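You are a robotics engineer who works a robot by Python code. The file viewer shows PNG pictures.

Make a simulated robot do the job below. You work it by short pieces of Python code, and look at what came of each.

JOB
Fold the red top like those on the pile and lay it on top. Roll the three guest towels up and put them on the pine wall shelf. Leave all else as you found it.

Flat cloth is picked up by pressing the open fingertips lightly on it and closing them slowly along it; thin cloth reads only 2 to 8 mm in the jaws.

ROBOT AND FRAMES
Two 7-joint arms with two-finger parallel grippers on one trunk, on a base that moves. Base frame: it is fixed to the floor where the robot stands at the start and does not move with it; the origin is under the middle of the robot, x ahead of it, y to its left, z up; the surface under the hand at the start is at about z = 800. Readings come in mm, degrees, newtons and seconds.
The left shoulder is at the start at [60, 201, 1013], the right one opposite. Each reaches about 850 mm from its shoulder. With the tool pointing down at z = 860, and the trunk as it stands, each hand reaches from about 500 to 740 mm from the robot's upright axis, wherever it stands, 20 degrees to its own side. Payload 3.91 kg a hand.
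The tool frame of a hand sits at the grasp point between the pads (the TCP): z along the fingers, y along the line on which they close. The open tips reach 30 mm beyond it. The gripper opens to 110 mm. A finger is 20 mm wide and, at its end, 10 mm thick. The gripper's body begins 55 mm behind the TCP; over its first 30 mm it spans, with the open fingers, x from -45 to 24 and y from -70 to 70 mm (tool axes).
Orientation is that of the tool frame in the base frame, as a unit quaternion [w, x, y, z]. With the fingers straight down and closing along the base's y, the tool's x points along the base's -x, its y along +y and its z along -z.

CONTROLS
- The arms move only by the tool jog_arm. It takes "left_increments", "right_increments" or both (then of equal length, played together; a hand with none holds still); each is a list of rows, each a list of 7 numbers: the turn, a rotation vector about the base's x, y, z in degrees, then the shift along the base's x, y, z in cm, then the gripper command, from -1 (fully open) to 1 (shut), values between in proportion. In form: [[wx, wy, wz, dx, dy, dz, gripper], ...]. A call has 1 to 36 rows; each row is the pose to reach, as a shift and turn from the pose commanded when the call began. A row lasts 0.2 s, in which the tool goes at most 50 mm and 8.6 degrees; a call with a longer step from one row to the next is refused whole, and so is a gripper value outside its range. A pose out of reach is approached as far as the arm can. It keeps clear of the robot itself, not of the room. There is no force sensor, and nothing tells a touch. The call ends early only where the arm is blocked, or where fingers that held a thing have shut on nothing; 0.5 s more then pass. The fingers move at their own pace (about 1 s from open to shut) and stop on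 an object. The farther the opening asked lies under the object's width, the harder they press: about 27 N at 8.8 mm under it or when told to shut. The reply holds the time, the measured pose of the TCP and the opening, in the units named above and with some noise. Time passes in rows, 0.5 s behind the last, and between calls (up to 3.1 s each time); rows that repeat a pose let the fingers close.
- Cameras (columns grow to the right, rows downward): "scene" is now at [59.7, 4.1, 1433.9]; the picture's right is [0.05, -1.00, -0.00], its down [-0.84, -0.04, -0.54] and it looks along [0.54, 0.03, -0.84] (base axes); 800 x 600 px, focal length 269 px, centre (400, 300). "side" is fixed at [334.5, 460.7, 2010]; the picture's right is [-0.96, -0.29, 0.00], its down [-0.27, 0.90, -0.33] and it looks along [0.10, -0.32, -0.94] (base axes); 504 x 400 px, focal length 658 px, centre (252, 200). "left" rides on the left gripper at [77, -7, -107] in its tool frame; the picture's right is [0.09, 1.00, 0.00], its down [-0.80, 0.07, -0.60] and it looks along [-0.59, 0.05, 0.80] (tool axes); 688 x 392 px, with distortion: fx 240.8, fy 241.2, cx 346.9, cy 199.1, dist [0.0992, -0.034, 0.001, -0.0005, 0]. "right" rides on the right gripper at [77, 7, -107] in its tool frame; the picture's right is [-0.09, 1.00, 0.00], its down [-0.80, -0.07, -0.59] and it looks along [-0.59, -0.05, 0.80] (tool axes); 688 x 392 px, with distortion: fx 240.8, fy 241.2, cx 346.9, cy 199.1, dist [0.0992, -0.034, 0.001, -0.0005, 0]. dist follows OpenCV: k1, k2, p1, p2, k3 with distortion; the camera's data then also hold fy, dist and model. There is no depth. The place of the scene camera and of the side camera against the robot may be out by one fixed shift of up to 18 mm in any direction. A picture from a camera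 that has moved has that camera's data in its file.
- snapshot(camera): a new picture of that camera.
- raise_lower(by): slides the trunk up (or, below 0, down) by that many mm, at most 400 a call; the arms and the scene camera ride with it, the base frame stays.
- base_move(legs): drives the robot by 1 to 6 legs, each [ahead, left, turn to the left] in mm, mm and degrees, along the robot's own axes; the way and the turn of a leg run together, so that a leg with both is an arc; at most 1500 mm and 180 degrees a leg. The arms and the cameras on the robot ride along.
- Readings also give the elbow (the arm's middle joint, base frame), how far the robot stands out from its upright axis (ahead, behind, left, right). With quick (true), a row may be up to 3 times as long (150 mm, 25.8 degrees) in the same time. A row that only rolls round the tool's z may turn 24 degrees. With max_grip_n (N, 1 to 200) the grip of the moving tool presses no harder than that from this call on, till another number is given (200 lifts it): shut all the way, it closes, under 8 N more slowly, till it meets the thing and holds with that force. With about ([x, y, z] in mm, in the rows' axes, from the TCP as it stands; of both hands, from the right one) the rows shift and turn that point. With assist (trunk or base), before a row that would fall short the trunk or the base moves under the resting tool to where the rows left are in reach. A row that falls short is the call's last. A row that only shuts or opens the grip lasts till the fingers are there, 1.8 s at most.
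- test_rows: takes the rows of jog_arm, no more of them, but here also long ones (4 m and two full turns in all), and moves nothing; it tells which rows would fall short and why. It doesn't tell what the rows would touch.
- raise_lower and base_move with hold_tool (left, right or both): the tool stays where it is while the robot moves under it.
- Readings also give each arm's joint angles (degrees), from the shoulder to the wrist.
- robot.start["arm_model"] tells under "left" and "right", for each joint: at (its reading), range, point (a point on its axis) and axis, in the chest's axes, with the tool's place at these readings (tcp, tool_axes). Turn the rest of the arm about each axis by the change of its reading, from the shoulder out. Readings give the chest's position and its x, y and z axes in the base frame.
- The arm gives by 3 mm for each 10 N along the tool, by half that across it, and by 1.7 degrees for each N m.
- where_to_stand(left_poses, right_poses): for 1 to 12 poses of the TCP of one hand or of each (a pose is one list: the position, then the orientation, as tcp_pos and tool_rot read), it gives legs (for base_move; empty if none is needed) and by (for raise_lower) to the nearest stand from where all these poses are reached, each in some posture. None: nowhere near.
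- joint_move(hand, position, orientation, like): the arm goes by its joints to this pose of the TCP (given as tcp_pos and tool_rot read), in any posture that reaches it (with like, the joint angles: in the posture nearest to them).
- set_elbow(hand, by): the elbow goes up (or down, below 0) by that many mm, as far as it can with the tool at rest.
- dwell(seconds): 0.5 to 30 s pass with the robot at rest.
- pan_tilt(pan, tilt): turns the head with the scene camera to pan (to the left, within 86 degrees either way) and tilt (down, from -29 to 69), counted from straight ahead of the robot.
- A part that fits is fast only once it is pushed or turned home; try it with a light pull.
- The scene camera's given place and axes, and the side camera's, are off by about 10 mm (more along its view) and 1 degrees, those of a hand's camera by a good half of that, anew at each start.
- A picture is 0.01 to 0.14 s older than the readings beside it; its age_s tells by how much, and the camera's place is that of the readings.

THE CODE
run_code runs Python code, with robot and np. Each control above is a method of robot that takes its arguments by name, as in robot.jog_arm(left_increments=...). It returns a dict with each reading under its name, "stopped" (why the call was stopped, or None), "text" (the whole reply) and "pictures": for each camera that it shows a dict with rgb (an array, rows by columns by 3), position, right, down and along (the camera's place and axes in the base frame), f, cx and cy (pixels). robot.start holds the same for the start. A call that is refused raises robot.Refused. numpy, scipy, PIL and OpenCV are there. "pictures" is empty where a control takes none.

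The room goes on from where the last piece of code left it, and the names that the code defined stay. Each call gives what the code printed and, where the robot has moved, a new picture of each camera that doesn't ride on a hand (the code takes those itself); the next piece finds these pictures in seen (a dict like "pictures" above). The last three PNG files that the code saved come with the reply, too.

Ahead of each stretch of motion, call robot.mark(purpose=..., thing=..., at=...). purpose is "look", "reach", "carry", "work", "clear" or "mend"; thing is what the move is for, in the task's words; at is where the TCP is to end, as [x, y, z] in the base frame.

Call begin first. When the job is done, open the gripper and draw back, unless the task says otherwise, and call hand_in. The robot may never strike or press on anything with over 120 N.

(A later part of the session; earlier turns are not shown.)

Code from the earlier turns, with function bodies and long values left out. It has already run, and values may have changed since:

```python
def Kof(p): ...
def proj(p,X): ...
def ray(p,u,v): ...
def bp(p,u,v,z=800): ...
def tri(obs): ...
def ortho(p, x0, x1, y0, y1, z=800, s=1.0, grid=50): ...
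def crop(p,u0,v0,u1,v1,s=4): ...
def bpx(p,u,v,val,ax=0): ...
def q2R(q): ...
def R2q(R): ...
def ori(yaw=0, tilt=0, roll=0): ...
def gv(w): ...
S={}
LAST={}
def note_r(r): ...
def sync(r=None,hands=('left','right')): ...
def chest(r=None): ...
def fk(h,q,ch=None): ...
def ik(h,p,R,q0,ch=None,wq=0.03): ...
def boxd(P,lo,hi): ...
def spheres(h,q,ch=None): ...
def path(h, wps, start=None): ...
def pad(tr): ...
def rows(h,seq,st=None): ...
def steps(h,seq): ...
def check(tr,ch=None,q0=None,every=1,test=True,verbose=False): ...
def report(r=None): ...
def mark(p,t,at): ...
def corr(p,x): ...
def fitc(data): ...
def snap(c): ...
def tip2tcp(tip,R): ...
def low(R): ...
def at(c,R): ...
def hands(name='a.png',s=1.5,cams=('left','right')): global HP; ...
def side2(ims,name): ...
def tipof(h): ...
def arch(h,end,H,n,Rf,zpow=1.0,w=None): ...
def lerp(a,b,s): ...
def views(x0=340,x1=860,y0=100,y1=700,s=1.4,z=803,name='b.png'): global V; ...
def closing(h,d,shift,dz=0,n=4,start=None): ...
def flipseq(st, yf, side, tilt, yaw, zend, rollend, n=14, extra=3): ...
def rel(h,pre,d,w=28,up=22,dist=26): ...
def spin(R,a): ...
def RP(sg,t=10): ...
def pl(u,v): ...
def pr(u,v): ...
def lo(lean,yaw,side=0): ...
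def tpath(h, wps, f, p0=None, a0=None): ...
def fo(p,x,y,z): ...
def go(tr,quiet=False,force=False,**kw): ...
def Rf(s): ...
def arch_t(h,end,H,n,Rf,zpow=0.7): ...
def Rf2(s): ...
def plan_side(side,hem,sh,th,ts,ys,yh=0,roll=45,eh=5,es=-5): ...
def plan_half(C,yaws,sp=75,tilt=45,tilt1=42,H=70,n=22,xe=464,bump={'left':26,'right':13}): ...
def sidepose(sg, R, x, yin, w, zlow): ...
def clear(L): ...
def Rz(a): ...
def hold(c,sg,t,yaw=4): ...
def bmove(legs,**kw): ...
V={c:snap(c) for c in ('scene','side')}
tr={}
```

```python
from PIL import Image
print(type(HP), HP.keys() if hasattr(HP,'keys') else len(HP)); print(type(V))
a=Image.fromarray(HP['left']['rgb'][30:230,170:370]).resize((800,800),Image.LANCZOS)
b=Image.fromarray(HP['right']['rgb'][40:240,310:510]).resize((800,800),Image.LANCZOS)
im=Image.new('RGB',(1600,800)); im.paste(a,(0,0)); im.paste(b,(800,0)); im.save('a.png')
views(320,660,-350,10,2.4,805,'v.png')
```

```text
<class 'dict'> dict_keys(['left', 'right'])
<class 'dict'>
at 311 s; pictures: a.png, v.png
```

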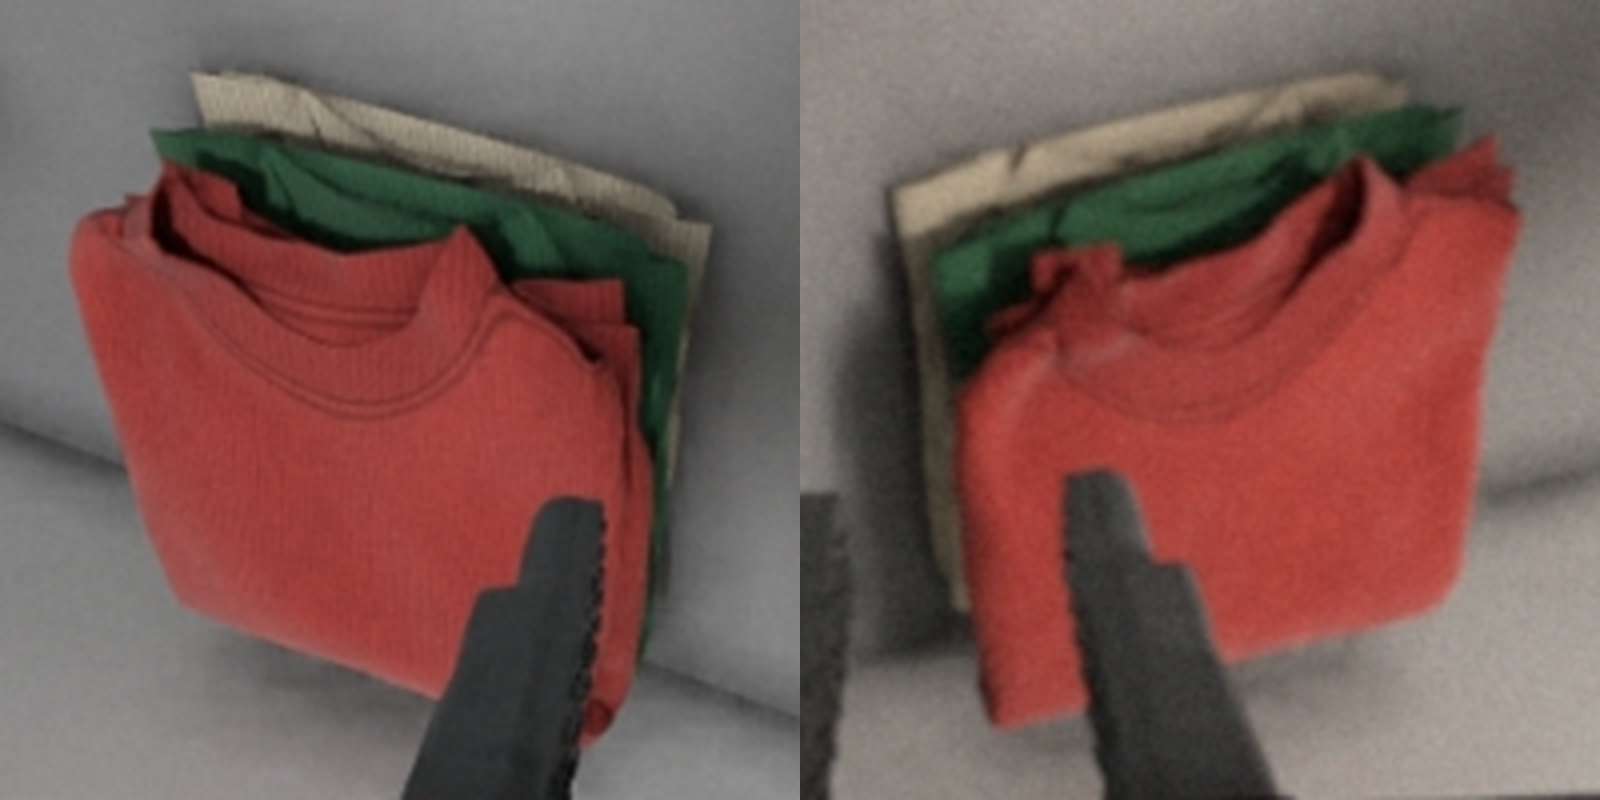

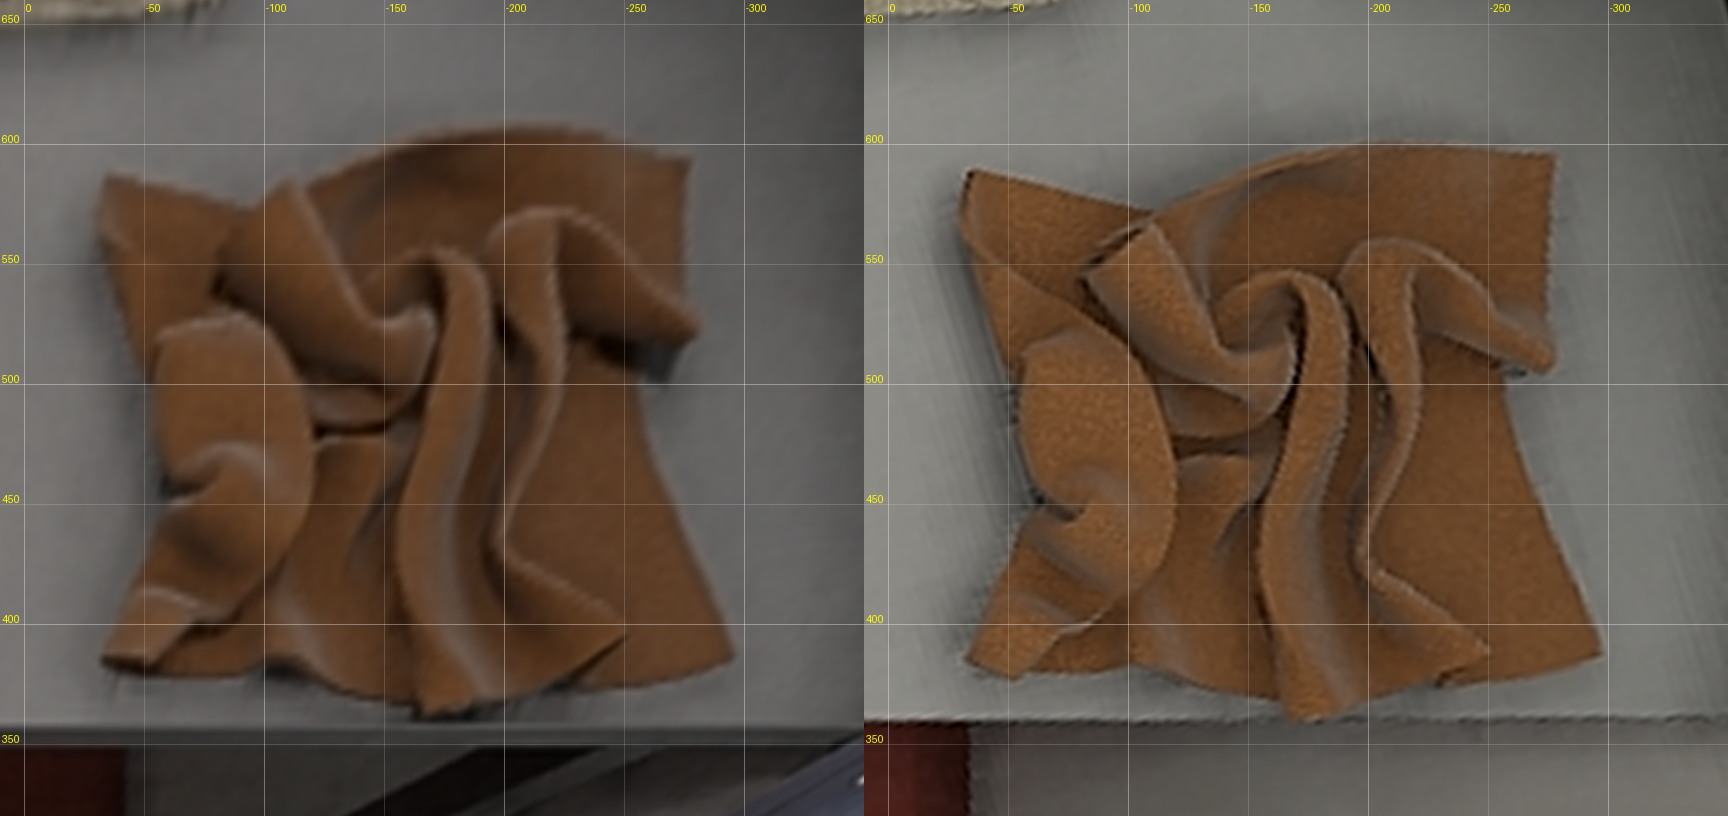

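```python
import inspect
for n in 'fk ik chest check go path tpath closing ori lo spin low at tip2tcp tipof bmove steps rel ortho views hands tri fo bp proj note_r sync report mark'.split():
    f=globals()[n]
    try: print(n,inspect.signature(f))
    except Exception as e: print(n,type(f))
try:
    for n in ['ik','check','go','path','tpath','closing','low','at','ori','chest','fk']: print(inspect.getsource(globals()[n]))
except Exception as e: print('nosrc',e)
for h in ('left','right'):
    m=robot.start['arm_model'][h]
    print(h,m if h=='left' else '')
print(tri([(HP['left'],216.25,180.75),(HP['right'],359.5,221.5)]))
print(tri([(HP['left'],170+465/4,30+228/4),(HP['right'],310+565/4,40+155/4)]))
print(tri([(HP['left'],170+355/4,30+415/4),(HP['right'],310+385/4,40+420/4)]))
print({k:v for k,v in LAST.items() if k not in('pictures','text')})
```

```text
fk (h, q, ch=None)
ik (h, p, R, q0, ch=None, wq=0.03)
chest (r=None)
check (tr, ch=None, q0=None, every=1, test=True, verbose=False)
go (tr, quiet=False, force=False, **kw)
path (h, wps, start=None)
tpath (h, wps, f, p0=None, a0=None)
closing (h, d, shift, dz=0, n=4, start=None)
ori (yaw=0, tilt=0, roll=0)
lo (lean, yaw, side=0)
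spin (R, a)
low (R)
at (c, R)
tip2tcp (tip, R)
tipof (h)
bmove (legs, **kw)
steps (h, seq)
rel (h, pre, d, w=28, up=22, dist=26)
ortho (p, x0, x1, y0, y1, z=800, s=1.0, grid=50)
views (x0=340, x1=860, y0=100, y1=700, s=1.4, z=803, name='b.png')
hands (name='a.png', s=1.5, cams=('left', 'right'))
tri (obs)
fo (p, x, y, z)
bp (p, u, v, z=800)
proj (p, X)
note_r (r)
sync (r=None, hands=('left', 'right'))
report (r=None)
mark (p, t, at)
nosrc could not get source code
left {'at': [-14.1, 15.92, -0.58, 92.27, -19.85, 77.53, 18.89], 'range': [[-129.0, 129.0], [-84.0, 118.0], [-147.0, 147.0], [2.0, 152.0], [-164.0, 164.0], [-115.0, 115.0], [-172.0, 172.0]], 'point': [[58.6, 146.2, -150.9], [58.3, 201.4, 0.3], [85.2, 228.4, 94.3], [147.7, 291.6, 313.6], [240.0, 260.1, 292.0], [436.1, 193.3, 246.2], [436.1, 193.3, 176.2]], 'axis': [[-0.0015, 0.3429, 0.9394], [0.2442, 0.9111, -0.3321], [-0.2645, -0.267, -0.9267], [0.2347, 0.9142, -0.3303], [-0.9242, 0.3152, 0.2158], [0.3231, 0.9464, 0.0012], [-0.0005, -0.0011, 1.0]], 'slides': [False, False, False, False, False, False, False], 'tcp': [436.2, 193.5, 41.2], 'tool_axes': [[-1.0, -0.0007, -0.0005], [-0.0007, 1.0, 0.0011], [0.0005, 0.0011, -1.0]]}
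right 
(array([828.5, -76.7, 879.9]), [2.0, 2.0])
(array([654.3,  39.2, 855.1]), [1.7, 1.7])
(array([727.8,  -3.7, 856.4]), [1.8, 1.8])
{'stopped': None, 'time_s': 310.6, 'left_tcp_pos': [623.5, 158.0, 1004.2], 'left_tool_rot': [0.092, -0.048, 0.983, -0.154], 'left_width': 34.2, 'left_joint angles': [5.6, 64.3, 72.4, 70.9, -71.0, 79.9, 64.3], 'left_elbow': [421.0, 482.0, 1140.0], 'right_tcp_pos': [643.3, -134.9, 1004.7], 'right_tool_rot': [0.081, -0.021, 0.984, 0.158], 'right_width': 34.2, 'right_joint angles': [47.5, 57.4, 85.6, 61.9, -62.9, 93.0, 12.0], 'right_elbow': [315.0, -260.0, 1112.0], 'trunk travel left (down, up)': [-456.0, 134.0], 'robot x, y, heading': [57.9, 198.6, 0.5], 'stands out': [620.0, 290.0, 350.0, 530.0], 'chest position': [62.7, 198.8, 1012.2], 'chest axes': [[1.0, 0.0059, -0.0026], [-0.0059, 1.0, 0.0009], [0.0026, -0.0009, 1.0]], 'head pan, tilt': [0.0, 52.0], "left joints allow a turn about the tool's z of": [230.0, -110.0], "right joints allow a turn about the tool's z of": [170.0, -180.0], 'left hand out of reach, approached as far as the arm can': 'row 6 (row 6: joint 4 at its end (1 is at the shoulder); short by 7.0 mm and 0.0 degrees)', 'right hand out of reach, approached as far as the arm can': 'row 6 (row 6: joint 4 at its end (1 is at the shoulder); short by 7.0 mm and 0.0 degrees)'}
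at 311 s; pictures: none, as the robot has not moved
```

```python
ch0=chest(); print(ch0)
qL=np.array(LAST['left_joint angles']); qR=np.array(LAST['right_joint angles'])
print(fk('left',qL,ch0)); print(ik('left',S['left'][0],S['left'][1],qL,ch0)); print(type(S['left'][1]), S['left'], low(S['left'][1]), at(np.array([500,0,800.]),ori(0,30,0)))
print(closing('left',0,0) if False else '')
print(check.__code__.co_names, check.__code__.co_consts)
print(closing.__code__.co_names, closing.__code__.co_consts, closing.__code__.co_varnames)
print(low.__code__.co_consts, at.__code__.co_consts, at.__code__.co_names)
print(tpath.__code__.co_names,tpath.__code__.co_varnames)
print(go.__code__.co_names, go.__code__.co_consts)
```

```text
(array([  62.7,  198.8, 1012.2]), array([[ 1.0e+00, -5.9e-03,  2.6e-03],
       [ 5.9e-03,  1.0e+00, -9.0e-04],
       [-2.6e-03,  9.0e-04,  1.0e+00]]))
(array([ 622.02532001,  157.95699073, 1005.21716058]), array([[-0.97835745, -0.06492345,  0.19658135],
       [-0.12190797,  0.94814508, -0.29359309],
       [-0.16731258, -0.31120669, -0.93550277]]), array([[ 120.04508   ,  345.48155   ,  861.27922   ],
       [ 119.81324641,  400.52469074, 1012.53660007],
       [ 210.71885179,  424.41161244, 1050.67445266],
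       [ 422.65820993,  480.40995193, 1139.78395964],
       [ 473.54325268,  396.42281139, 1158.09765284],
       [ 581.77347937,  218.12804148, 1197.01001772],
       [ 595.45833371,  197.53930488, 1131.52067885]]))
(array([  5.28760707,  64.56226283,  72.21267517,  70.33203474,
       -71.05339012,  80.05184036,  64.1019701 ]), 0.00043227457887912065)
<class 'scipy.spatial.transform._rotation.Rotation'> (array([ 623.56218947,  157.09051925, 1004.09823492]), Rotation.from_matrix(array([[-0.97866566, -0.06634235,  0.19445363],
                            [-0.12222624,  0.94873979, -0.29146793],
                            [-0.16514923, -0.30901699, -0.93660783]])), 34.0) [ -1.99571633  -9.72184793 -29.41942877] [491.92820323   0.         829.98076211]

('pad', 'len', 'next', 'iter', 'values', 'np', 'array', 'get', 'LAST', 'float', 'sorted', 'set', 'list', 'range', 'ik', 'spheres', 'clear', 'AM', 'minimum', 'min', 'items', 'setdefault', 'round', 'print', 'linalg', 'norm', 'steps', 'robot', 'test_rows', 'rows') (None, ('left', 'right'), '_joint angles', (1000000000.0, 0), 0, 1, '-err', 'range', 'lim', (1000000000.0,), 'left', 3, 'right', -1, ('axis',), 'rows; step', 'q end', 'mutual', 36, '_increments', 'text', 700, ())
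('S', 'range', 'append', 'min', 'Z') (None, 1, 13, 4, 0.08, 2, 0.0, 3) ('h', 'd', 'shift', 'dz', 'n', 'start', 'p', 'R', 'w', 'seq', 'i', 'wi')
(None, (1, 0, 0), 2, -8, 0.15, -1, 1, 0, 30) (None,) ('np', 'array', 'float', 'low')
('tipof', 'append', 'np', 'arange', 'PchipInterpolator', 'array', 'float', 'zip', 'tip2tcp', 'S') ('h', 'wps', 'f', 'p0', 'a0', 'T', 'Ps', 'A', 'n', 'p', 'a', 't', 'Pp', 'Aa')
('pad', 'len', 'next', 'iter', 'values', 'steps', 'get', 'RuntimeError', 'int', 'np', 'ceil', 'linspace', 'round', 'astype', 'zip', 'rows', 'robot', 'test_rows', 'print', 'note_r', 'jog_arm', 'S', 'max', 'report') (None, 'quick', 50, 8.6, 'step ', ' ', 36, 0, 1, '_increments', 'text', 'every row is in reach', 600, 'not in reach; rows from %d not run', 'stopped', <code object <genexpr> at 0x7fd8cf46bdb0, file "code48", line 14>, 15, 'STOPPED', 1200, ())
at 311 s; pictures: none, as the robot has not moved
```

```python
from scipy.spatial.transform import Rotation as Ro
def RF(sg,t,lean=10,yaw=0):
    # closing along x, camera outward, pitched by t about base y (t>0 fingers ahead), hand leaning outward by lean
    R0=ori(-90*sg,0,0)
    return Ro.from_rotvec([0,0,np.radians(yaw)])*Ro.from_rotvec([0,-np.radians(t),0])*Ro.from_rotvec([-np.radians(lean)*sg,0,0])*R0
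print(np.round(RF(1,45,10).as_matrix(),2)); print(np.round(RF(-1,45,10).as_matrix(),2))
rng=np.array(robot.start['arm_model']['left']['range']); rngR=np.array(robot.start['arm_model']['right']['range']); print(rngR.T)
def sweep(d,dz,lean,hw=75,ts=range(48,-61,-6),q0=None,h='left'):
    sg=1 if h=='left' else -1
    ch=(np.array([0,0,1012.+dz]),np.eye(3))
    q=np.array(q0 if q0 is not None else [-14.1,40,20,92,-40,77,-70.])
    R=RF(sg,0,lean); q,e=ik(h,tip2tcp(np.array([d,hw*sg,815.]),R),R,q,ch)
    for t in range(0,48,6):
        R=RF(sg,t,lean); q,e=ik(h,tip2tcp(np.array([d,hw*sg,815.]),R),R,q,ch)
    out=[]
    for t in ts:
        R=RF(sg,t,lean); tip=np.array([d+(48-t)*0.35,hw*sg,812+(48-t)*0.25])
        q,e=ik(h,tip2tcp(tip,R),R,q,ch); out.append((t,q.copy(),e,fk(h,q,ch)[2][3]))
    return out
for dz in (0,120):
  for d in (380,430,480,530):
    for lean in (5,20):
        o=sweep(d,dz,lean)
        bad=[t for t,q,e,el in o if e>0.01]
        print(dz,d,lean,'bad',bad,'q48',o[0][1].round(),'q0',o[8][1].round(),'q-48',o[16][1].round(),'elb',o[0][3].round(),o[16][3].round())
```

```text
[[ 0.12  0.71  0.7 ]
 [ 0.98  0.   -0.17]
 [-0.12  0.71 -0.7 ]]
[[ 0.12 -0.71  0.7 ]
 [-0.98  0.    0.17]
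 [-0.12 -0.71 -0.7 ]]
[[-129.  -84. -147.    2. -164. -115. -172.]
 [ 129.  118.  147.  152.  164.  115.  172.]]
0 380 5 bad [48, 42, 36, 30, 24, 18, 12, 6] q48 [ -23.   49.    7.  147. -144.   65.   74.] q0 [  1.  39.  25. 113. -44.  46. -35.] q-48 [  5.  67.  28.  68. -20. 100. -54.] elb [ 294.  185. 1254.] [ 368.  271. 1128.]
0 380 20 bad [48, 42, 36, 30, 24, 18, 12] q48 [-35.  51. -26. 150.  -9. -62. -74.] q0 [ -0.  34.  11. 116. -12.  31. -71.] q-48 [  3.  60.  11.  73.   1.  91. -66.] elb [ 271.  134. 1266.] [ 352.  272. 1165.]
0 430 5 bad [48, 42, 36, 30, 24, 18, 12, 6, -54, -60] q48 [ -16.   47.    7.  139. -146.   57.   66.] q0 [  3.  44.  27. 103. -44.  51. -40.] q-48 [  2.  74.  28.  50. -22. 110. -57.] elb [ 295.  217. 1254.] [ 383.  244. 1095.]
0 430 20 bad [48, 42, 36, 30, 24, 18, 12] q48 [-31.  47. -26. 141. -13. -52. -74.] q0 [  1.  39.  12. 106. -13.  37. -71.] q-48 [  2.  68.  12.  57.  -0. 100. -65.] elb [ 271.  159. 1272.] [ 371.  257. 1129.]
0 480 5 bad [48, 42, 36, 30, 24, 18, 12, -36, -42, -48, -54, -60] q48 [ -10.   47.   10.  131. -146.   50.   58.] q0 [  5.  50.  29.  92. -45.  57. -44.] q-48 [ -9.  79.  -2.  32.  -1. 115. -71.] elb [ 301.  241. 1245.] [ 386.  175. 1090.]
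0 480 20 bad [48, 42, 36, 30, 24, 18, -42, -48, -54, -60] q48 [-27.  47. -24. 132. -16. -43. -73.] q0 [  3.  44.  14.  94. -14.  43. -72.] q-48 [  1.  78.  14.  34.  -2. 112. -65.] elb [ 277.  175. 1269.] [ 389.  229. 1077.]
0 530 5 bad [48, 42, 36, 30, 24, 18, 12, -18, -24, -30, -36, -42, -48, -54, -60] q48 [-63.  71. -58. 121. -22. -33. -28.] q0 [-11.  52.   3.  79. -21.  55. -64.] q-48 [ -8.  83.  -4.  21.  -0. 115. -72.] elb [ 205.  -29. 1212.] [ 390.  169. 1068.]
0 530 20 bad [48, 42, 36, 30, 24, -24, -30, -36, -42, -48, -54, -60] q48 [-23.  48. -21. 122. -20. -35. -72.] q0 [  3.  50.  15.  82. -15.  50. -73.] q-48 [ -1.  84.  11.  19.  -0. 115. -66.] elb [ 288.  189. 1260.] [ 394.  209. 1050.]
120 380 5 bad [36, 30, 24, 18, 12, 6, 0, -60] q48 [-67.  95. -33. 136.  18. -60. -39.] q0 [-19.  55.  -8. 112. -25.  19. -52.] q-48 [ -3.  78.   4.  62.  -8.  89. -69.] elb [ 191.  -99. 1212.] [ 388.  208. 1205.]
120 380 20 bad [30, 24, 18, 12, 6, 0] q48 [-19.  80. -18. 137.  -8. -81. -80.] q0 [  4.  53.   7. 114. -24.  14. -66.] q-48 [  9.  76.  14.  67.  -7.  83. -68.] elb [ 373.  121. 1227.] [ 382.  276. 1195.]
120 430 5 bad [36, 30, 24, 18, 12, 6, 0, -42, -48, -54, -60] q48 [-63.  93. -41. 130.   9. -54. -38.] q0 [-14.  57.  -4. 102. -27.  27. -54.] q-48 [ -3.  86.   7.  43. -11. 101. -70.] elb [ 212.  -88. 1217.] [ 395.  195. 1162.]
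120 430 20 bad [30, 24, 18, 12, 6, -48, -54, -60] q48 [-18.  74. -20. 130. -11. -70. -78.] q0 [  6.  56.  11. 104. -23.  22. -68.] q-48 [  7.  82.  15.  50.  -8.  94. -69.] elb [ 367.  137. 1254.] [ 391.  255. 1161.]
120 480 5 bad [36, 30, 24, 18, 12, 6, -30, -36, -42, -48, -54, -60] q48 [-58.  91. -45. 122.   3. -49. -38.] q0 [-10.  60.  -0.  91. -26.  34. -58.] q-48 [ -5.  98.  -4.  14.  -2. 115. -75.] elb [ 237.  -71. 1224.] [ 392.  157. 1100.]
120 480 20 bad [30, 24, 18, 12, -36, -42, -48, -54, -60] q48 [-16.  71. -20. 122. -14. -59. -77.] q0 [  7.  60.  13.  93. -23.  30. -71.] q-48 [  4.  94.  16.  22.  -9. 109. -70.] elb [ 364.  155. 1268.] [ 395.  213. 1102.]
120 530 5 bad [42, 36, 30, 24, 18, 12, 6, -12, -18, -24, -30, -36, -42, -48, -54, -60] q48 [-53.  90. -48. 114.  -3. -43. -38.] q0 [ -7.  65.   2.  78. -25.  42. -62.] q-48 [ -5. 101.  -2.   4.  -4. 115. -76.] elb [ 262.  -51. 1227.] [ 389.  155. 1083.]
120 530 20 bad [36, 30, 24, 18, 12, -18, -24, -30, -36, -42, -48, -54, -60] q48 [-14.  69. -18. 114. -17. -50. -76.] q0 [  8.  64.  15.  80. -22.  38. -74.] q-48 [  1. 101.  16.   2. -10. 115. -72.] elb [ 365.  171. 1271.] [ 390.  184. 1068.]
at 311 s; pictures: none, as the robot has not moved
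```

```python
def ik2(h,p,R,q,ch):
    for i in range(3):
        q,e=ik(h,p,R,q,ch)
        if e<0.002: break
    f=fk(h,q,ch); ep=np.linalg.norm(f[0]-p); er=np.degrees((Ro.from_matrix(f[1])*R.inv()).magnitude())
    return q,ep+er*3,f
def sweep(d,dz,lean,q0,hw=75,h='left',t0=46,t1=-56,cyc=2):
    sg=1 if h=='left' else -1
    ch=(np.array([0,0,1012.+dz]),np.eye(3)); q=np.array(q0,float)
    R=RF(sg,0,lean); q,e,f=ik2(h,tip2tcp(np.array([d+15,hw*sg,825.]),R),R,q,ch)
    out=[]
    ts=list(np.linspace(0,t0,7))+(list(np.linspace(t0,t1,15))+list(np.linspace(t1,t0,15)))*cyc
    for t in ts:
        R=RF(sg,t,lean); tip=np.array([d+(48-t)*0.35,hw*sg,812+(48-t)*0.25])
        q,e,f=ik2(h,tip2tcp(tip,R),R,q,ch); out.append((t,q.copy(),e,f[2][3]))
    return out
for dz in (0,120):
  for d in (340,390,440,490):
    for lean in (5,):
      for q0 in ([5,64,72,90,-71,80,-30],[30,50,85,90,-71,80,-10]):
        o=sweep(d,dz,lean,q0,cyc=1)
        bad=sorted({int(t) for t,q,e,el in o if e>2})
        Q=np.array([x[1] for x in o]); mar=np.minimum(Q-rng[:,0],rng[:,1]-Q).min(0)
        print(dz,d,lean,'bad',bad,'q46',o[7][1].round(),'q-56',o[21][1].round(),'elb',o[7][3].round(),o[21][3].round(),'mar',mar.min().round(),mar.argmin()+1,'min q6',abs(Q[:,5]).min().round())
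```

```text
0 340 5 bad [] q46 [  12.   70.   48.  152. -138.   97.   47.] q-56 [ 22.  84.  66.  72. -42. 114. -29.] elb [ 369.  305. 1098.] [ 370.  332. 1000.] mar 0.0 4 min q6 67.0
0 340 5 bad [] q46 [  15.   73.   50.  152. -139.  100.   43.] q-56 [ 23.  85.  68.  72. -43. 115. -28.] elb [ 370.  314. 1077.] [369. 333. 993.] mar 0.0 6 min q6 73.0
0 390 5 bad [] q46 [  22.   67.   51.  145. -141.   87.   34.] q-56 [ 11.  79.  46.  56. -30. 115. -46.] elb [ 348.  354. 1096.] [ 384.  281. 1053.] mar 0.0 6 min q6 49.0
0 390 5 bad [] q46 [  24.   71.   54.  145. -141.   90.   30.] q-56 [ 11.  79.  46.  56. -30. 115. -46.] elb [ 349.  364. 1072.] [ 384.  281. 1053.] mar 0.0 6 min q6 49.0
0 440 5 bad [-56] q46 [  27.   67.   54.  137. -140.   79.   24.] q-56 [ -8.  77.   0.  41.  -0. 115. -69.] elb [ 335.  379. 1090.] [ 384.  187. 1101.] mar 0.0 6 min q6 4.0
0 440 5 bad [-56] q46 [  30.   71.   58.  137. -141.   82.   21.] q-56 [ -8.  77.   0.  41.  -0. 115. -69.] elb [ 336.  388. 1065.] [ 384.  187. 1101.] mar 0.0 6 min q6 4.0
0 490 5 bad [-56, -48] q46 [  29.   67.   56.  128. -139.   73.   16.] q-56 [ -7.  80.  -0.  31.  -0. 115. -70.] elb [ 331.  388. 1083.] [ 388.  182. 1083.] mar 0.0 6 min q6 4.0
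0 490 5 bad [-56, -48] q46 [  32.   71.   60.  128. -140.   76.   12.] q-56 [ -7.  80.  -0.  31.  -0. 115. -70.] elb [ 331.  397. 1056.] [ 388.  182. 1083.] mar 0.0 6 min q6 4.0
120 340 5 bad [] q46 [   8.   87.   18.  140. -164.   96.   60.] q-56 [ 18.  88.  44.  65. -40. 102. -46.] elb [ 393.  249. 1133.] [ 380.  301. 1106.] mar 0.0 5 min q6 45.0
120 340 5 bad [] q46 [   8.   87.   18.  140. -164.   96.   60.] q-56 [ 18.  88.  44.  65. -40. 102. -46.] elb [ 393.  249. 1133.] [ 380.  301. 1106.] mar 0.0 5 min q6 45.0
120 390 5 bad [] q46 [  14.   81.   23.  135. -164.   85.   50.] q-56 [ 13.  93.  46.  48. -42. 111. -52.] elb [ 382.  297. 1152.] [ 388.  265. 1090.] mar 0.0 5 min q6 46.0
120 390 5 bad [] q46 [  14.   81.   23.  135. -164.   85.   50.] q-56 [ 13.  93.  46.  48. -42. 111. -52.] elb [ 382.  297. 1152.] [ 388.  265. 1090.] mar 0.0 5 min q6 46.0
120 440 5 bad [-56] q46 [  28.   83.   34.  128. -164.   79.   32.] q-56 [ -5.  95.  -4.  25.  -0. 115. -73.] elb [ 356.  361. 1117.] [ 394.  164. 1114.] mar 0.0 5 min q6 3.0
120 440 5 bad [-56] q46 [  28.   83.   34.  128. -164.   79.   32.] q-56 [ -5.  95.  -4.  25.  -0. 115. -73.] elb [ 356.  361. 1117.] [ 394.  164. 1114.] mar 0.0 5 min q6 3.0
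120 490 5 bad [-56, -48] q46 [  32.   85.   42.  120. -161.   72.   20.] q-56 [ -4.  98.  -4.  15.  -0. 115. -74.] elb [ 343.  381. 1099.] [ 393.  162. 1100.] mar 0.0 6 min q6 5.0
120 490 5 bad [-56, -48] q46 [  36.   89.   46.  120. -163.   74.   14.] q-56 [ -4.  98.  -4.  15.  -0. 115. -74.] elb [ 330.  392. 1071.] [ 393.  162. 1100.] mar 0.0 6 min q6 5.0
at 311 s; pictures: none, as the robot has not moved
```

```python
def avg(cam,n=6):
    ps=[snap(cam) for i in range(n)]; p=dict(ps[0]); p['rgb']=np.mean([q['rgb'].astype(float) for q in ps],0).astype(np.uint8); return p
PS=avg('side'); PC=avg('scene')
def up(p,u0,v0,u1,v1,s,g=1.0):
    a=(255*(p['rgb'][v0:v1,u0:u1]/255.)**g).astype(np.uint8)
    return Image.fromarray(a).resize(((u1-u0)*s,(v1-v0)*s),Image.BICUBIC)
def cat(ims,name):
    W=sum(i.width for i in ims); H=max(i.height for i in ims); im=Image.new('RGB',(W,H)); x=0
    for i in ims: im.paste(i,(x,0)); x+=i.width
    im.save(name)
cat([up(PS,205,25,350,175,6,.75),up(PC,478,298,622,400,6,.75)],'a.png')
cat([up(PC,40,235,230,400,6,.75)],'b.png')
```

```text
at 311 s; pictures: a.png, b.png
```

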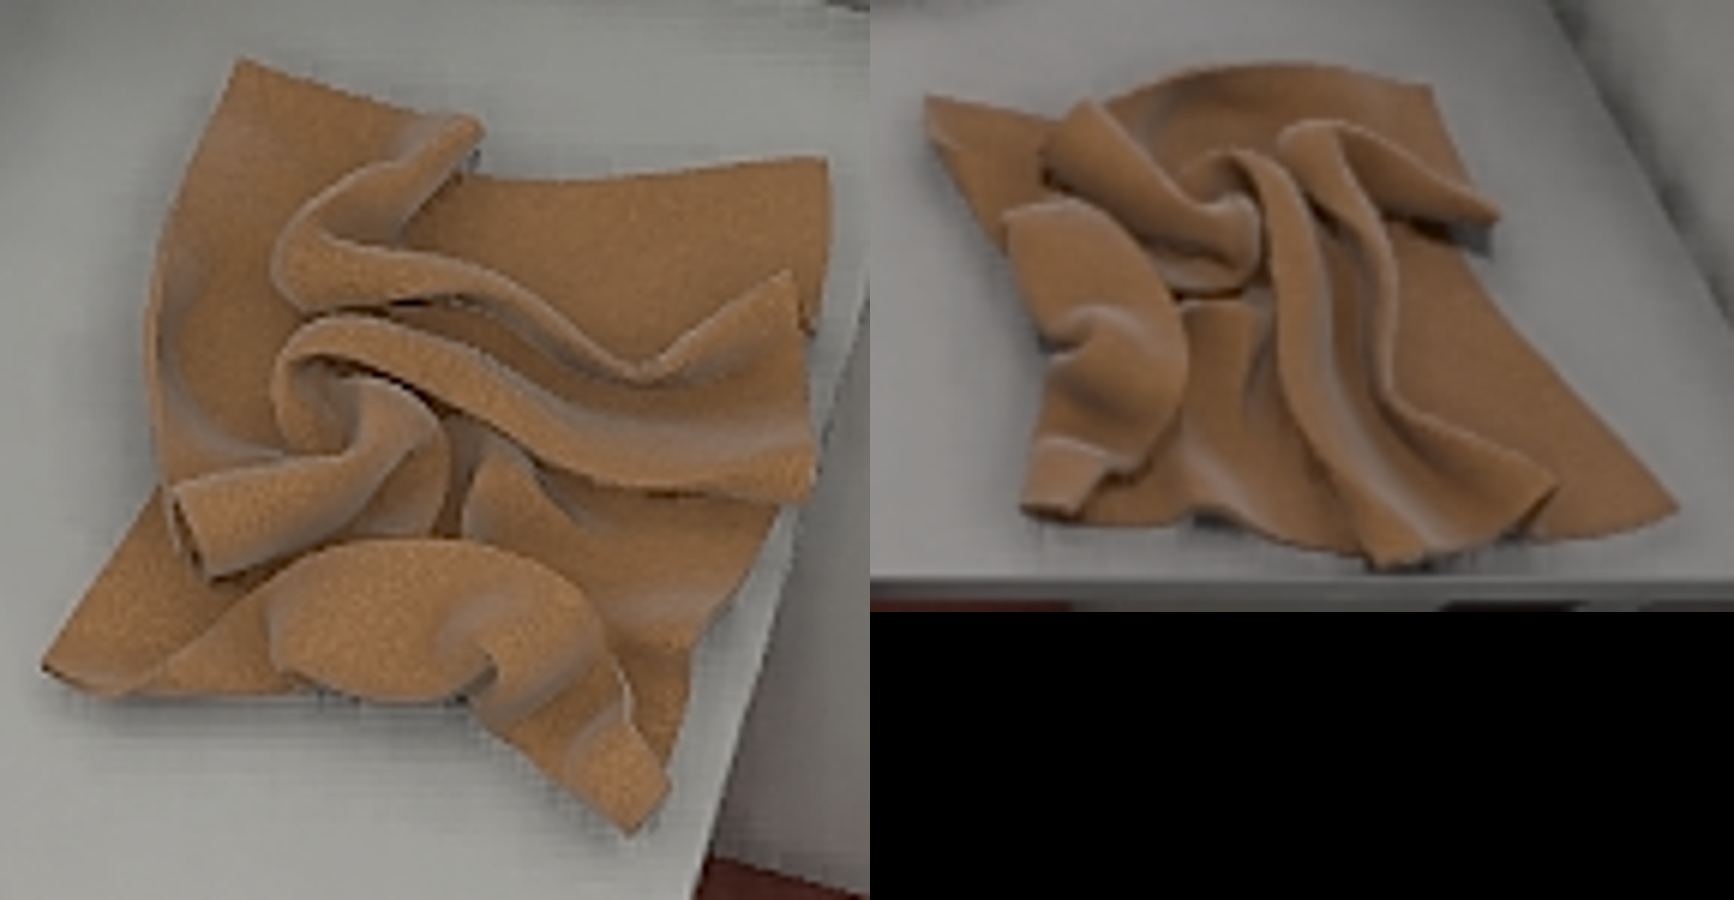

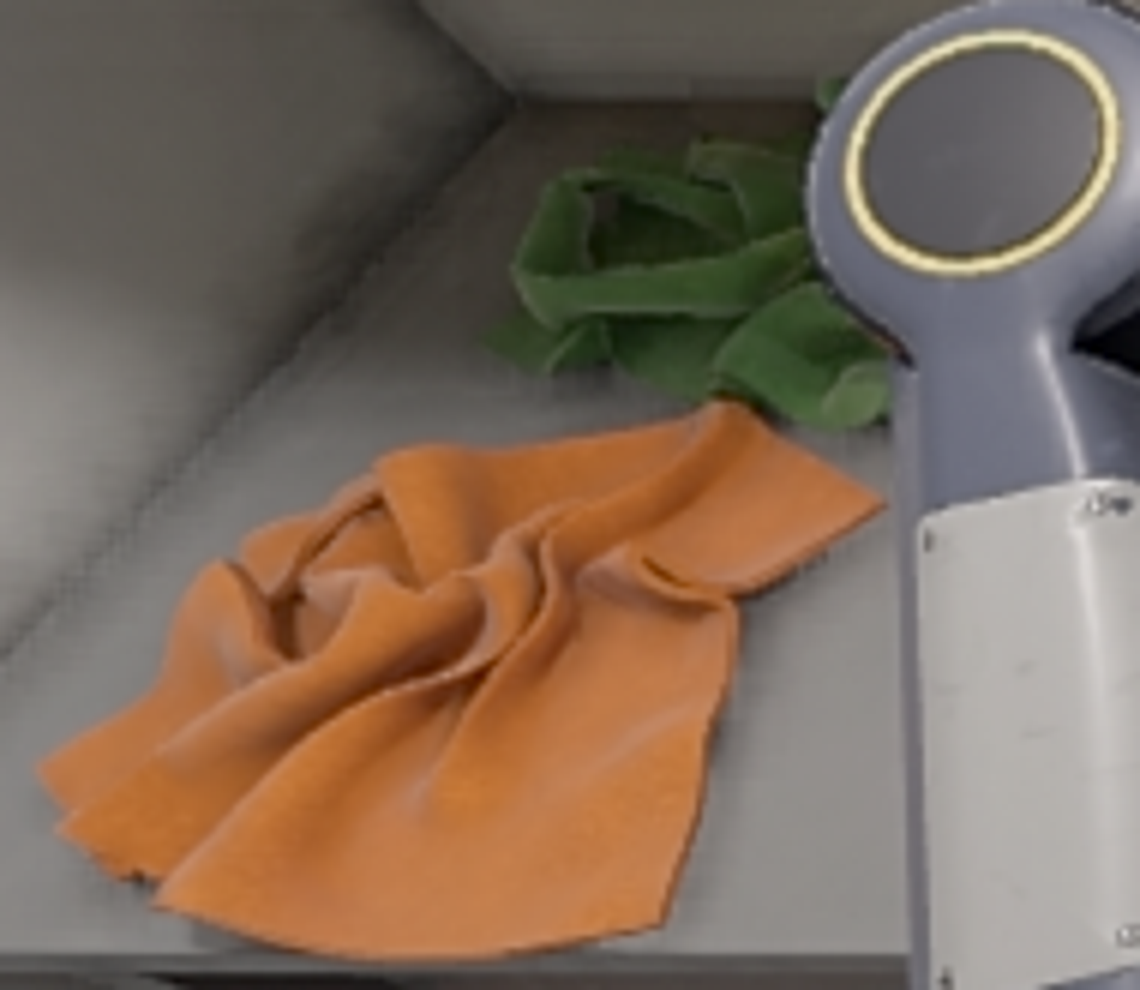

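```python
def OY(yaw,tilt=0,roll=0):
    # turn about the vertical first, then pitch about base y (fingers ahead) and roll about base x (fingers left)
    return Ro.from_rotvec([0,-np.radians(tilt),0])*Ro.from_rotvec([np.radians(roll),0,0])*ori(yaw,0,0)
def corners(R,w):
    P=np.array([[x,s*y,30] for x in(-9,9) for s in(-1,1) for y in (w/2,w/2+10)],float); return R.apply(P)
def tcp_at(c,R,w):
    # TCP such that the tip centre is above c(x,y) and the lowest tip corner is at height c[2]
    t=R.apply([0,0,30.]); z=corners(R,w)[:,2].min()
    return np.array([c[0]-t[0],c[1]-t[1],c[2]-z])
RL=ori(45,0,0); RR=ori(90,0,0)
tr={'left':path('left',[(5,np.array([510,110,990.]),ori(20,5,-8),38),(6,np.array([395,-40,915.]),RL,38)]),
    'right':path('right',[(5,np.array([610,-95,975.]),ori(45,5,8),38),(6,np.array([574,-52,915.]),RR,38)])}
q=check(tr)
```

```text
left 11 rows; step [40.8  4.4] {'shelf': (80, 0), 'wall': (217, 0), 'sidewall': (246, 10), 'table': (168, 10), '-err': (0, 10), 'lim': (29, 8)} q end [-31.  77.  58.  71. -64.  86. 137.]
right 11 rows; step [14.8  8.7] {'shelf': (496, 10), 'wall': (166, 2), 'sidewall': (52, 0), 'table': (168, 10), '-err': (0, 10), 'lim': (13, 4)} q end [ 45.  63.  82.  88. -78.  97. -50.]
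mutual (20, 10)
every row is in reach
at 311 s; pictures: scene, side
```

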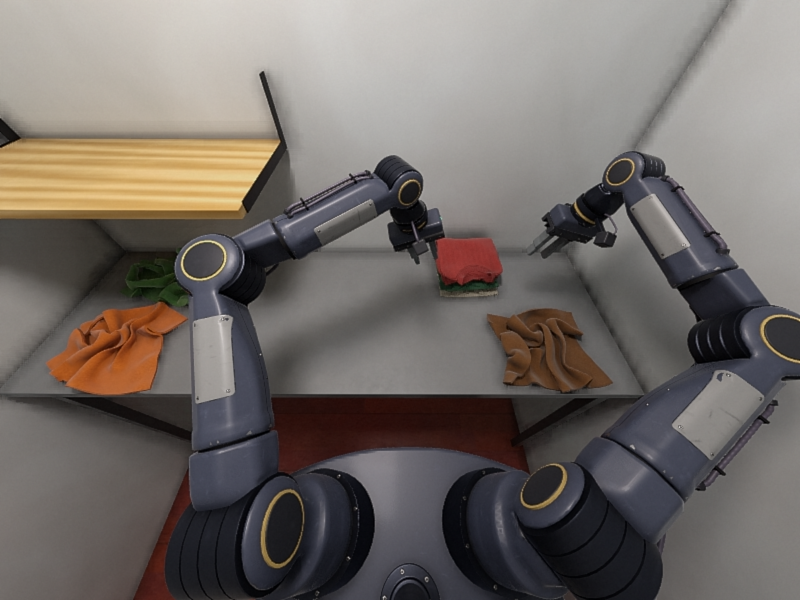

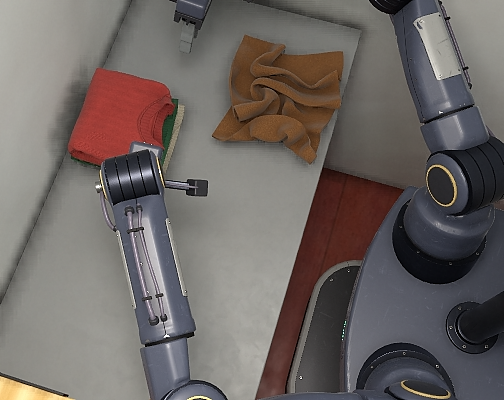

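```python
print(S['left'][0],S['right'][0])
RL=OY(45,8,-14); RR=OY(90,0,6)
tr={'left':path('left',[(6,np.array([510,120,990.]),ori(20,8,-14),38),(6,np.array([385,-20,915.]),RL,38)]),
    'right':path('right',[(6,np.array([610,-95,975.]),ori(45,5,10),38),(6,np.array([574,-58,915.]),RR,38)])}
q=check(tr)
mark('reach','brown towel: two corners of a short edge',[480,-40,915]); go(tr)
hands('h.png',1.6)
```

```text
[ 623.56218947  157.09051925 1004.09823492] [ 644.04429976 -135.81730432 1004.09823492]
left 12 rows; step [41.7  4.1] {'shelf': (78, 0), 'wall': (213, 0), 'sidewall': (295, 11), 'table': (149, 11), '-err': (0, 11), 'lim': (24, 11)} q end [-21.  70.  61.  92. -75.  69. 148.]
right 12 rows; step [14.9  7.7] {'shelf': (523, 8), 'wall': (165, 3), 'sidewall': (43, 11), 'table': (167, 11), '-err': (0, 11), 'lim': (12, 5)} q end [ 48.  65.  86.  87. -76.  96. -52.]
mutual (37, 11)
every row is in reach
left [384.3, -19.7, 915.6] off [-0.7  0.3  0.6] rot 0.2 w 37.2 q [-22.  70.  60.  93. -75.  69. 148.] elb [413.0, 334.0, 1163.9]
right [574.0, -58.0, 915.2] off [ 0.  -0.   0.2] rot 0.2 w 37.2 q [ 48.  61.  82.  88. -72.  92. -53.] elb [322.0, -262.0, 1089.0]
t 314.1 stopped None chest [62.2, 198.4, 1012.4]
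at 314 s; pictures: scene, side, h.png
```

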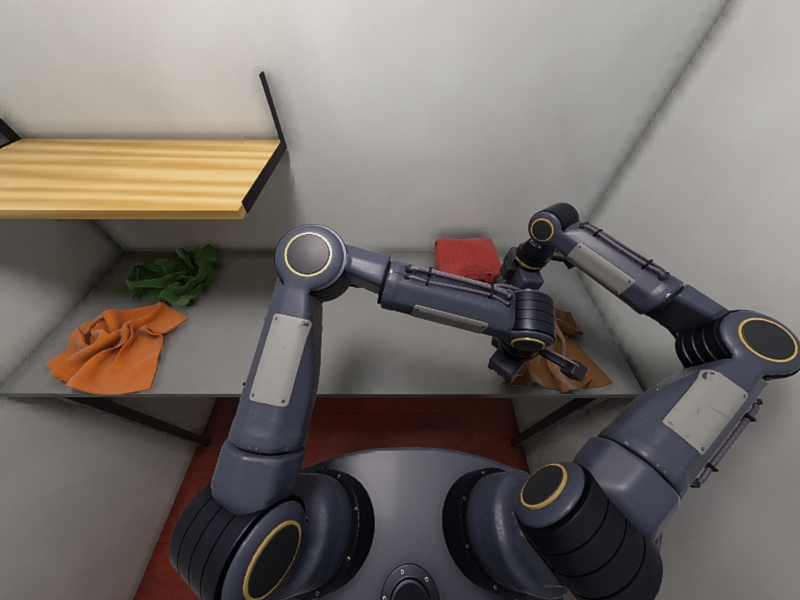

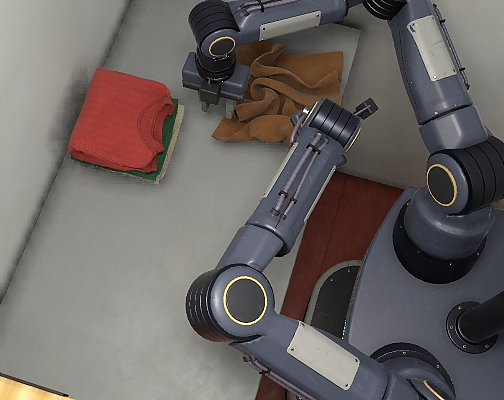

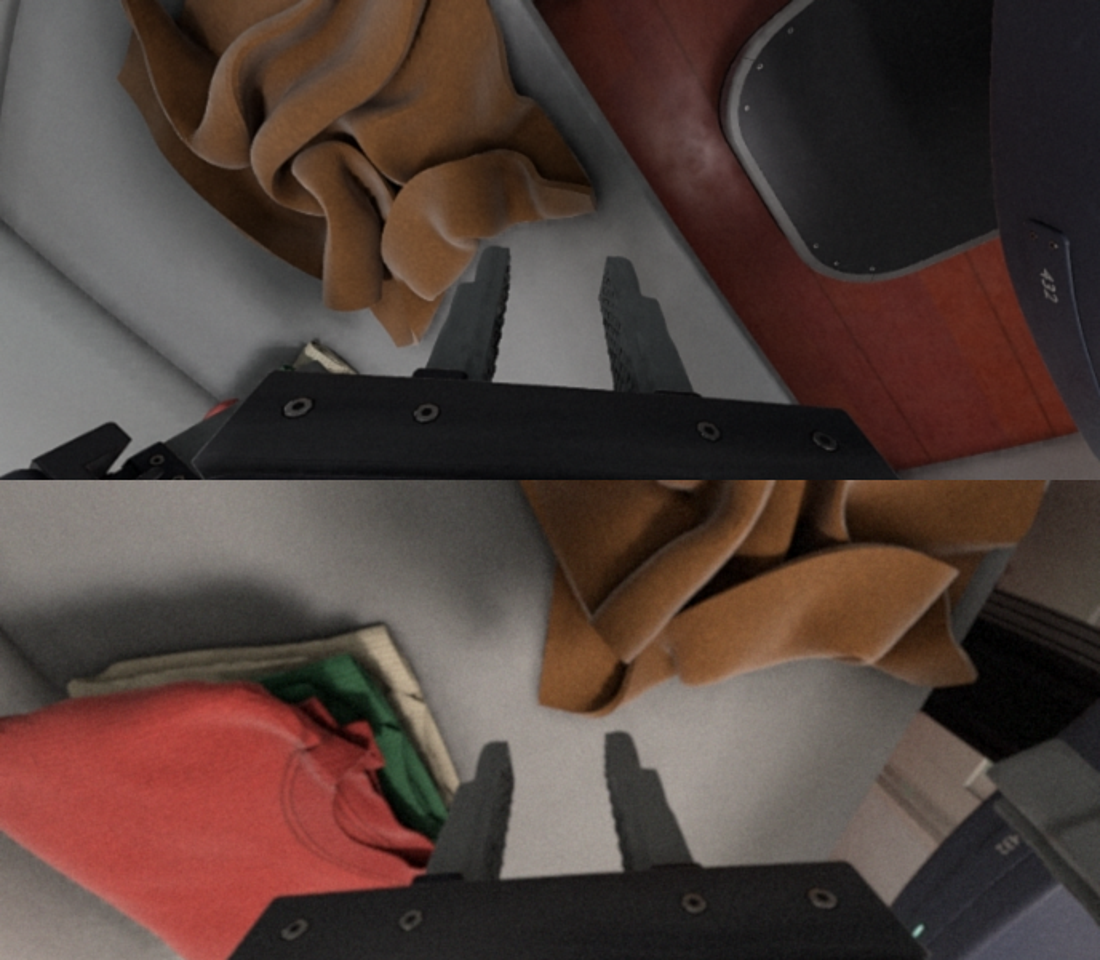

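```python
PL=avg('left',4); PR=avg('right',4)
cat([up(PL,220,50,390,230,5,.7),up(PR,480,20,640,150,5,.7)],'a.png')
cat([up(PR,320,30,470,160,6,.7)],'b.png')
```

```text
at 314 s; pictures: a.png, b.png
```

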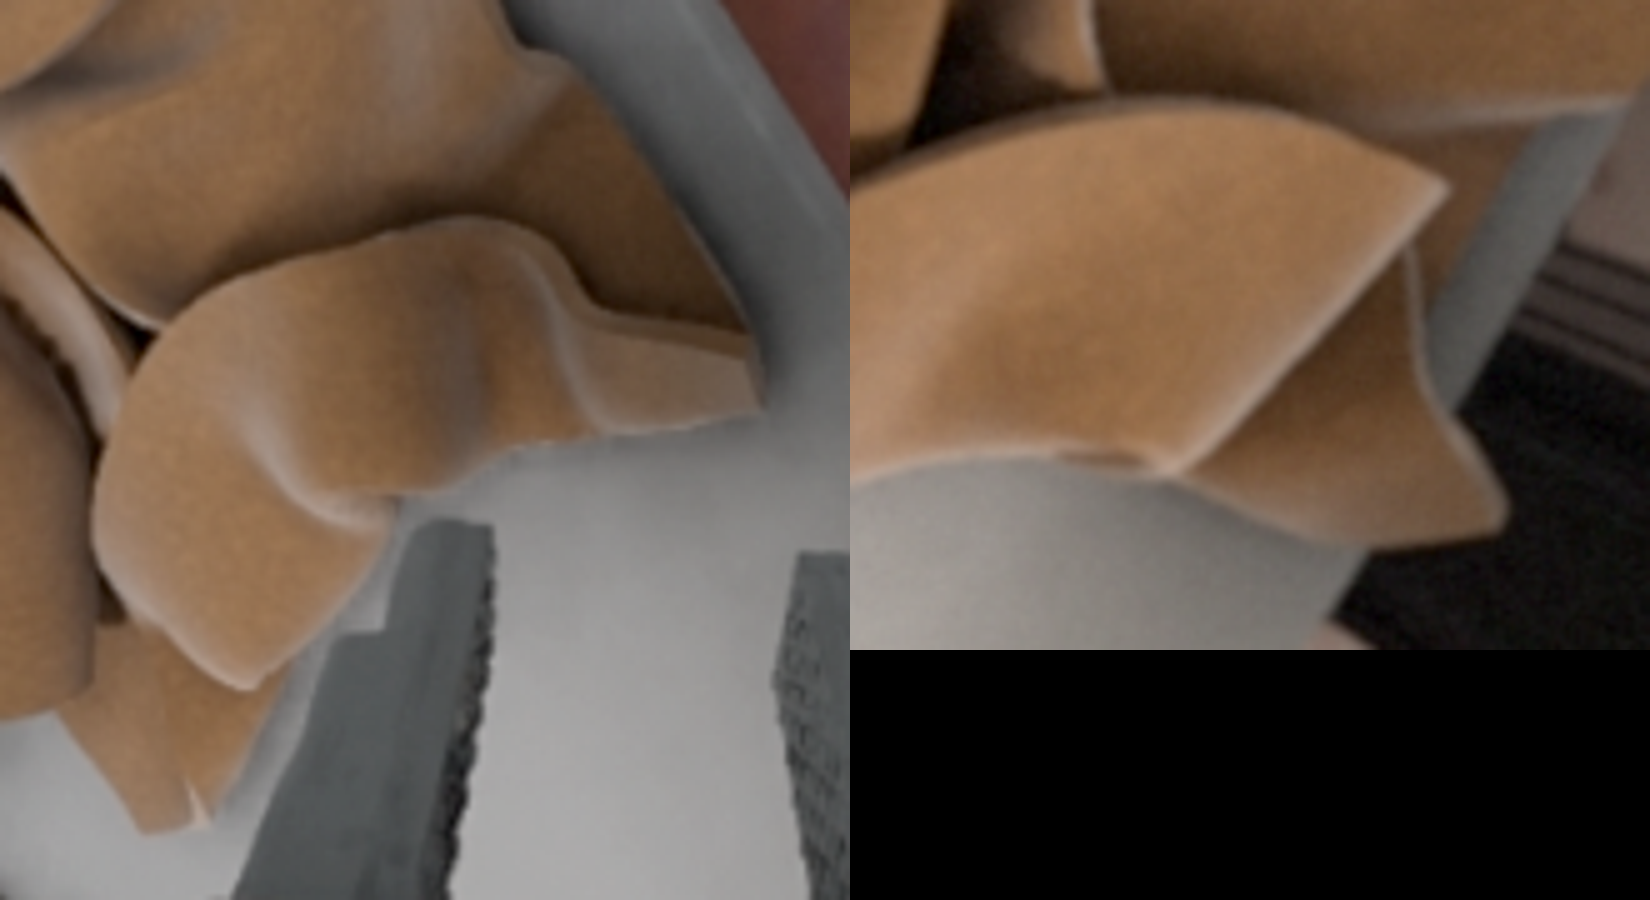

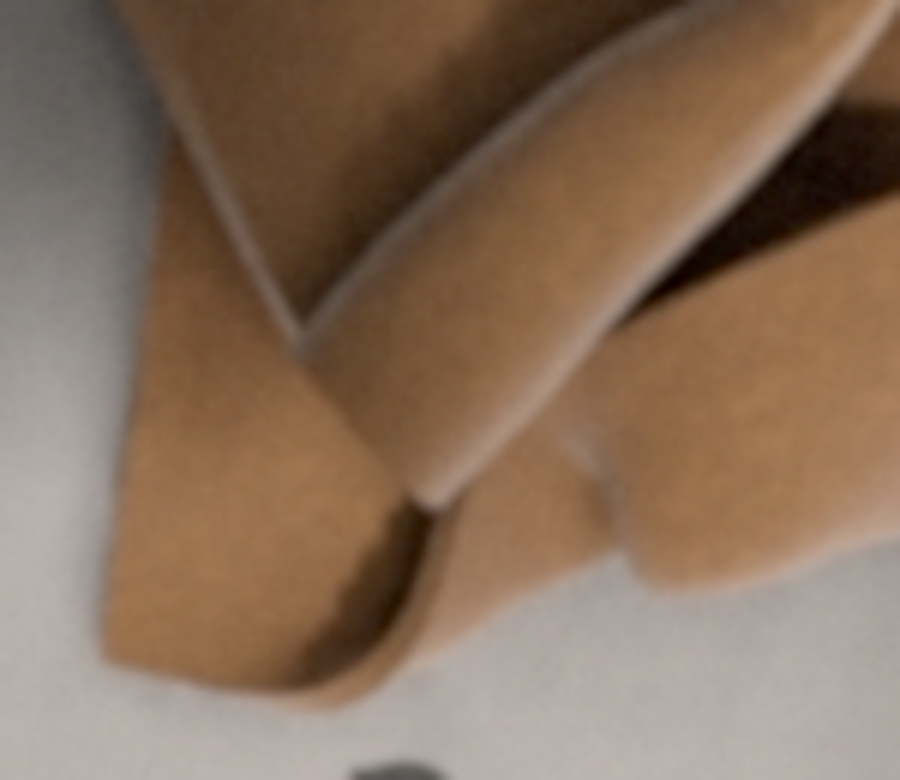

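```python
print('near corner',tri([(PL,369,119),(PS,316.3,156.7),(PC,512.7,383.3)]))
print('near fold',tri([(PL,372.4,132),(PS,310,163.8),(PR,610.6,125)]))
print('far corner',tri([(PR,337.2,139.5),(PL,248.6,217),(PS,212,135.3)]))
print('far curl',tri([(PR,320+330/6,30+705/6),(PL,220+205/5,50+825/5),(PS,205+115/6,25+695/6)]))
print('hump',tri([(PR,480+(1447-850)/5,20+185/5),(PL,220+480/5,50+222/5)]))
print('big fold',tri([(PR,320+430/6,30+508/6),(PS,205+208/6,25+578/6)]),tri([(PR,320+303/6,30+350/6),(PS,205+172/6,25+487/6)]))
a=ortho(PL,340,480,-130,10,808,5,20); b=ortho(PR,510,650,-130,10,803,5,20); side2([a,b],'a.png')
```

```text
near corner (array([373.7, -41.7, 831.1]), [1.1, 2.4, 3.2])
near fold (array([377.7, -30.5, 829. ]), [0.4, 8.9, 9.0])
far corner (array([585.6, -35. , 807. ]), [1.7, 1.6, 1.8])
far curl (array([554.2, -28.1, 817.3]), [4.3, 2.0, 4.8])
hump (array([399.8, -83.2, 821.7]), [0.9, 0.9])
big fold (array([538.8, -66.3, 836.7]), [0.3, 0.3]) (array([556.5, -89.6, 848. ]), [1.2, 1.2])
at 314 s; pictures: a.png
```

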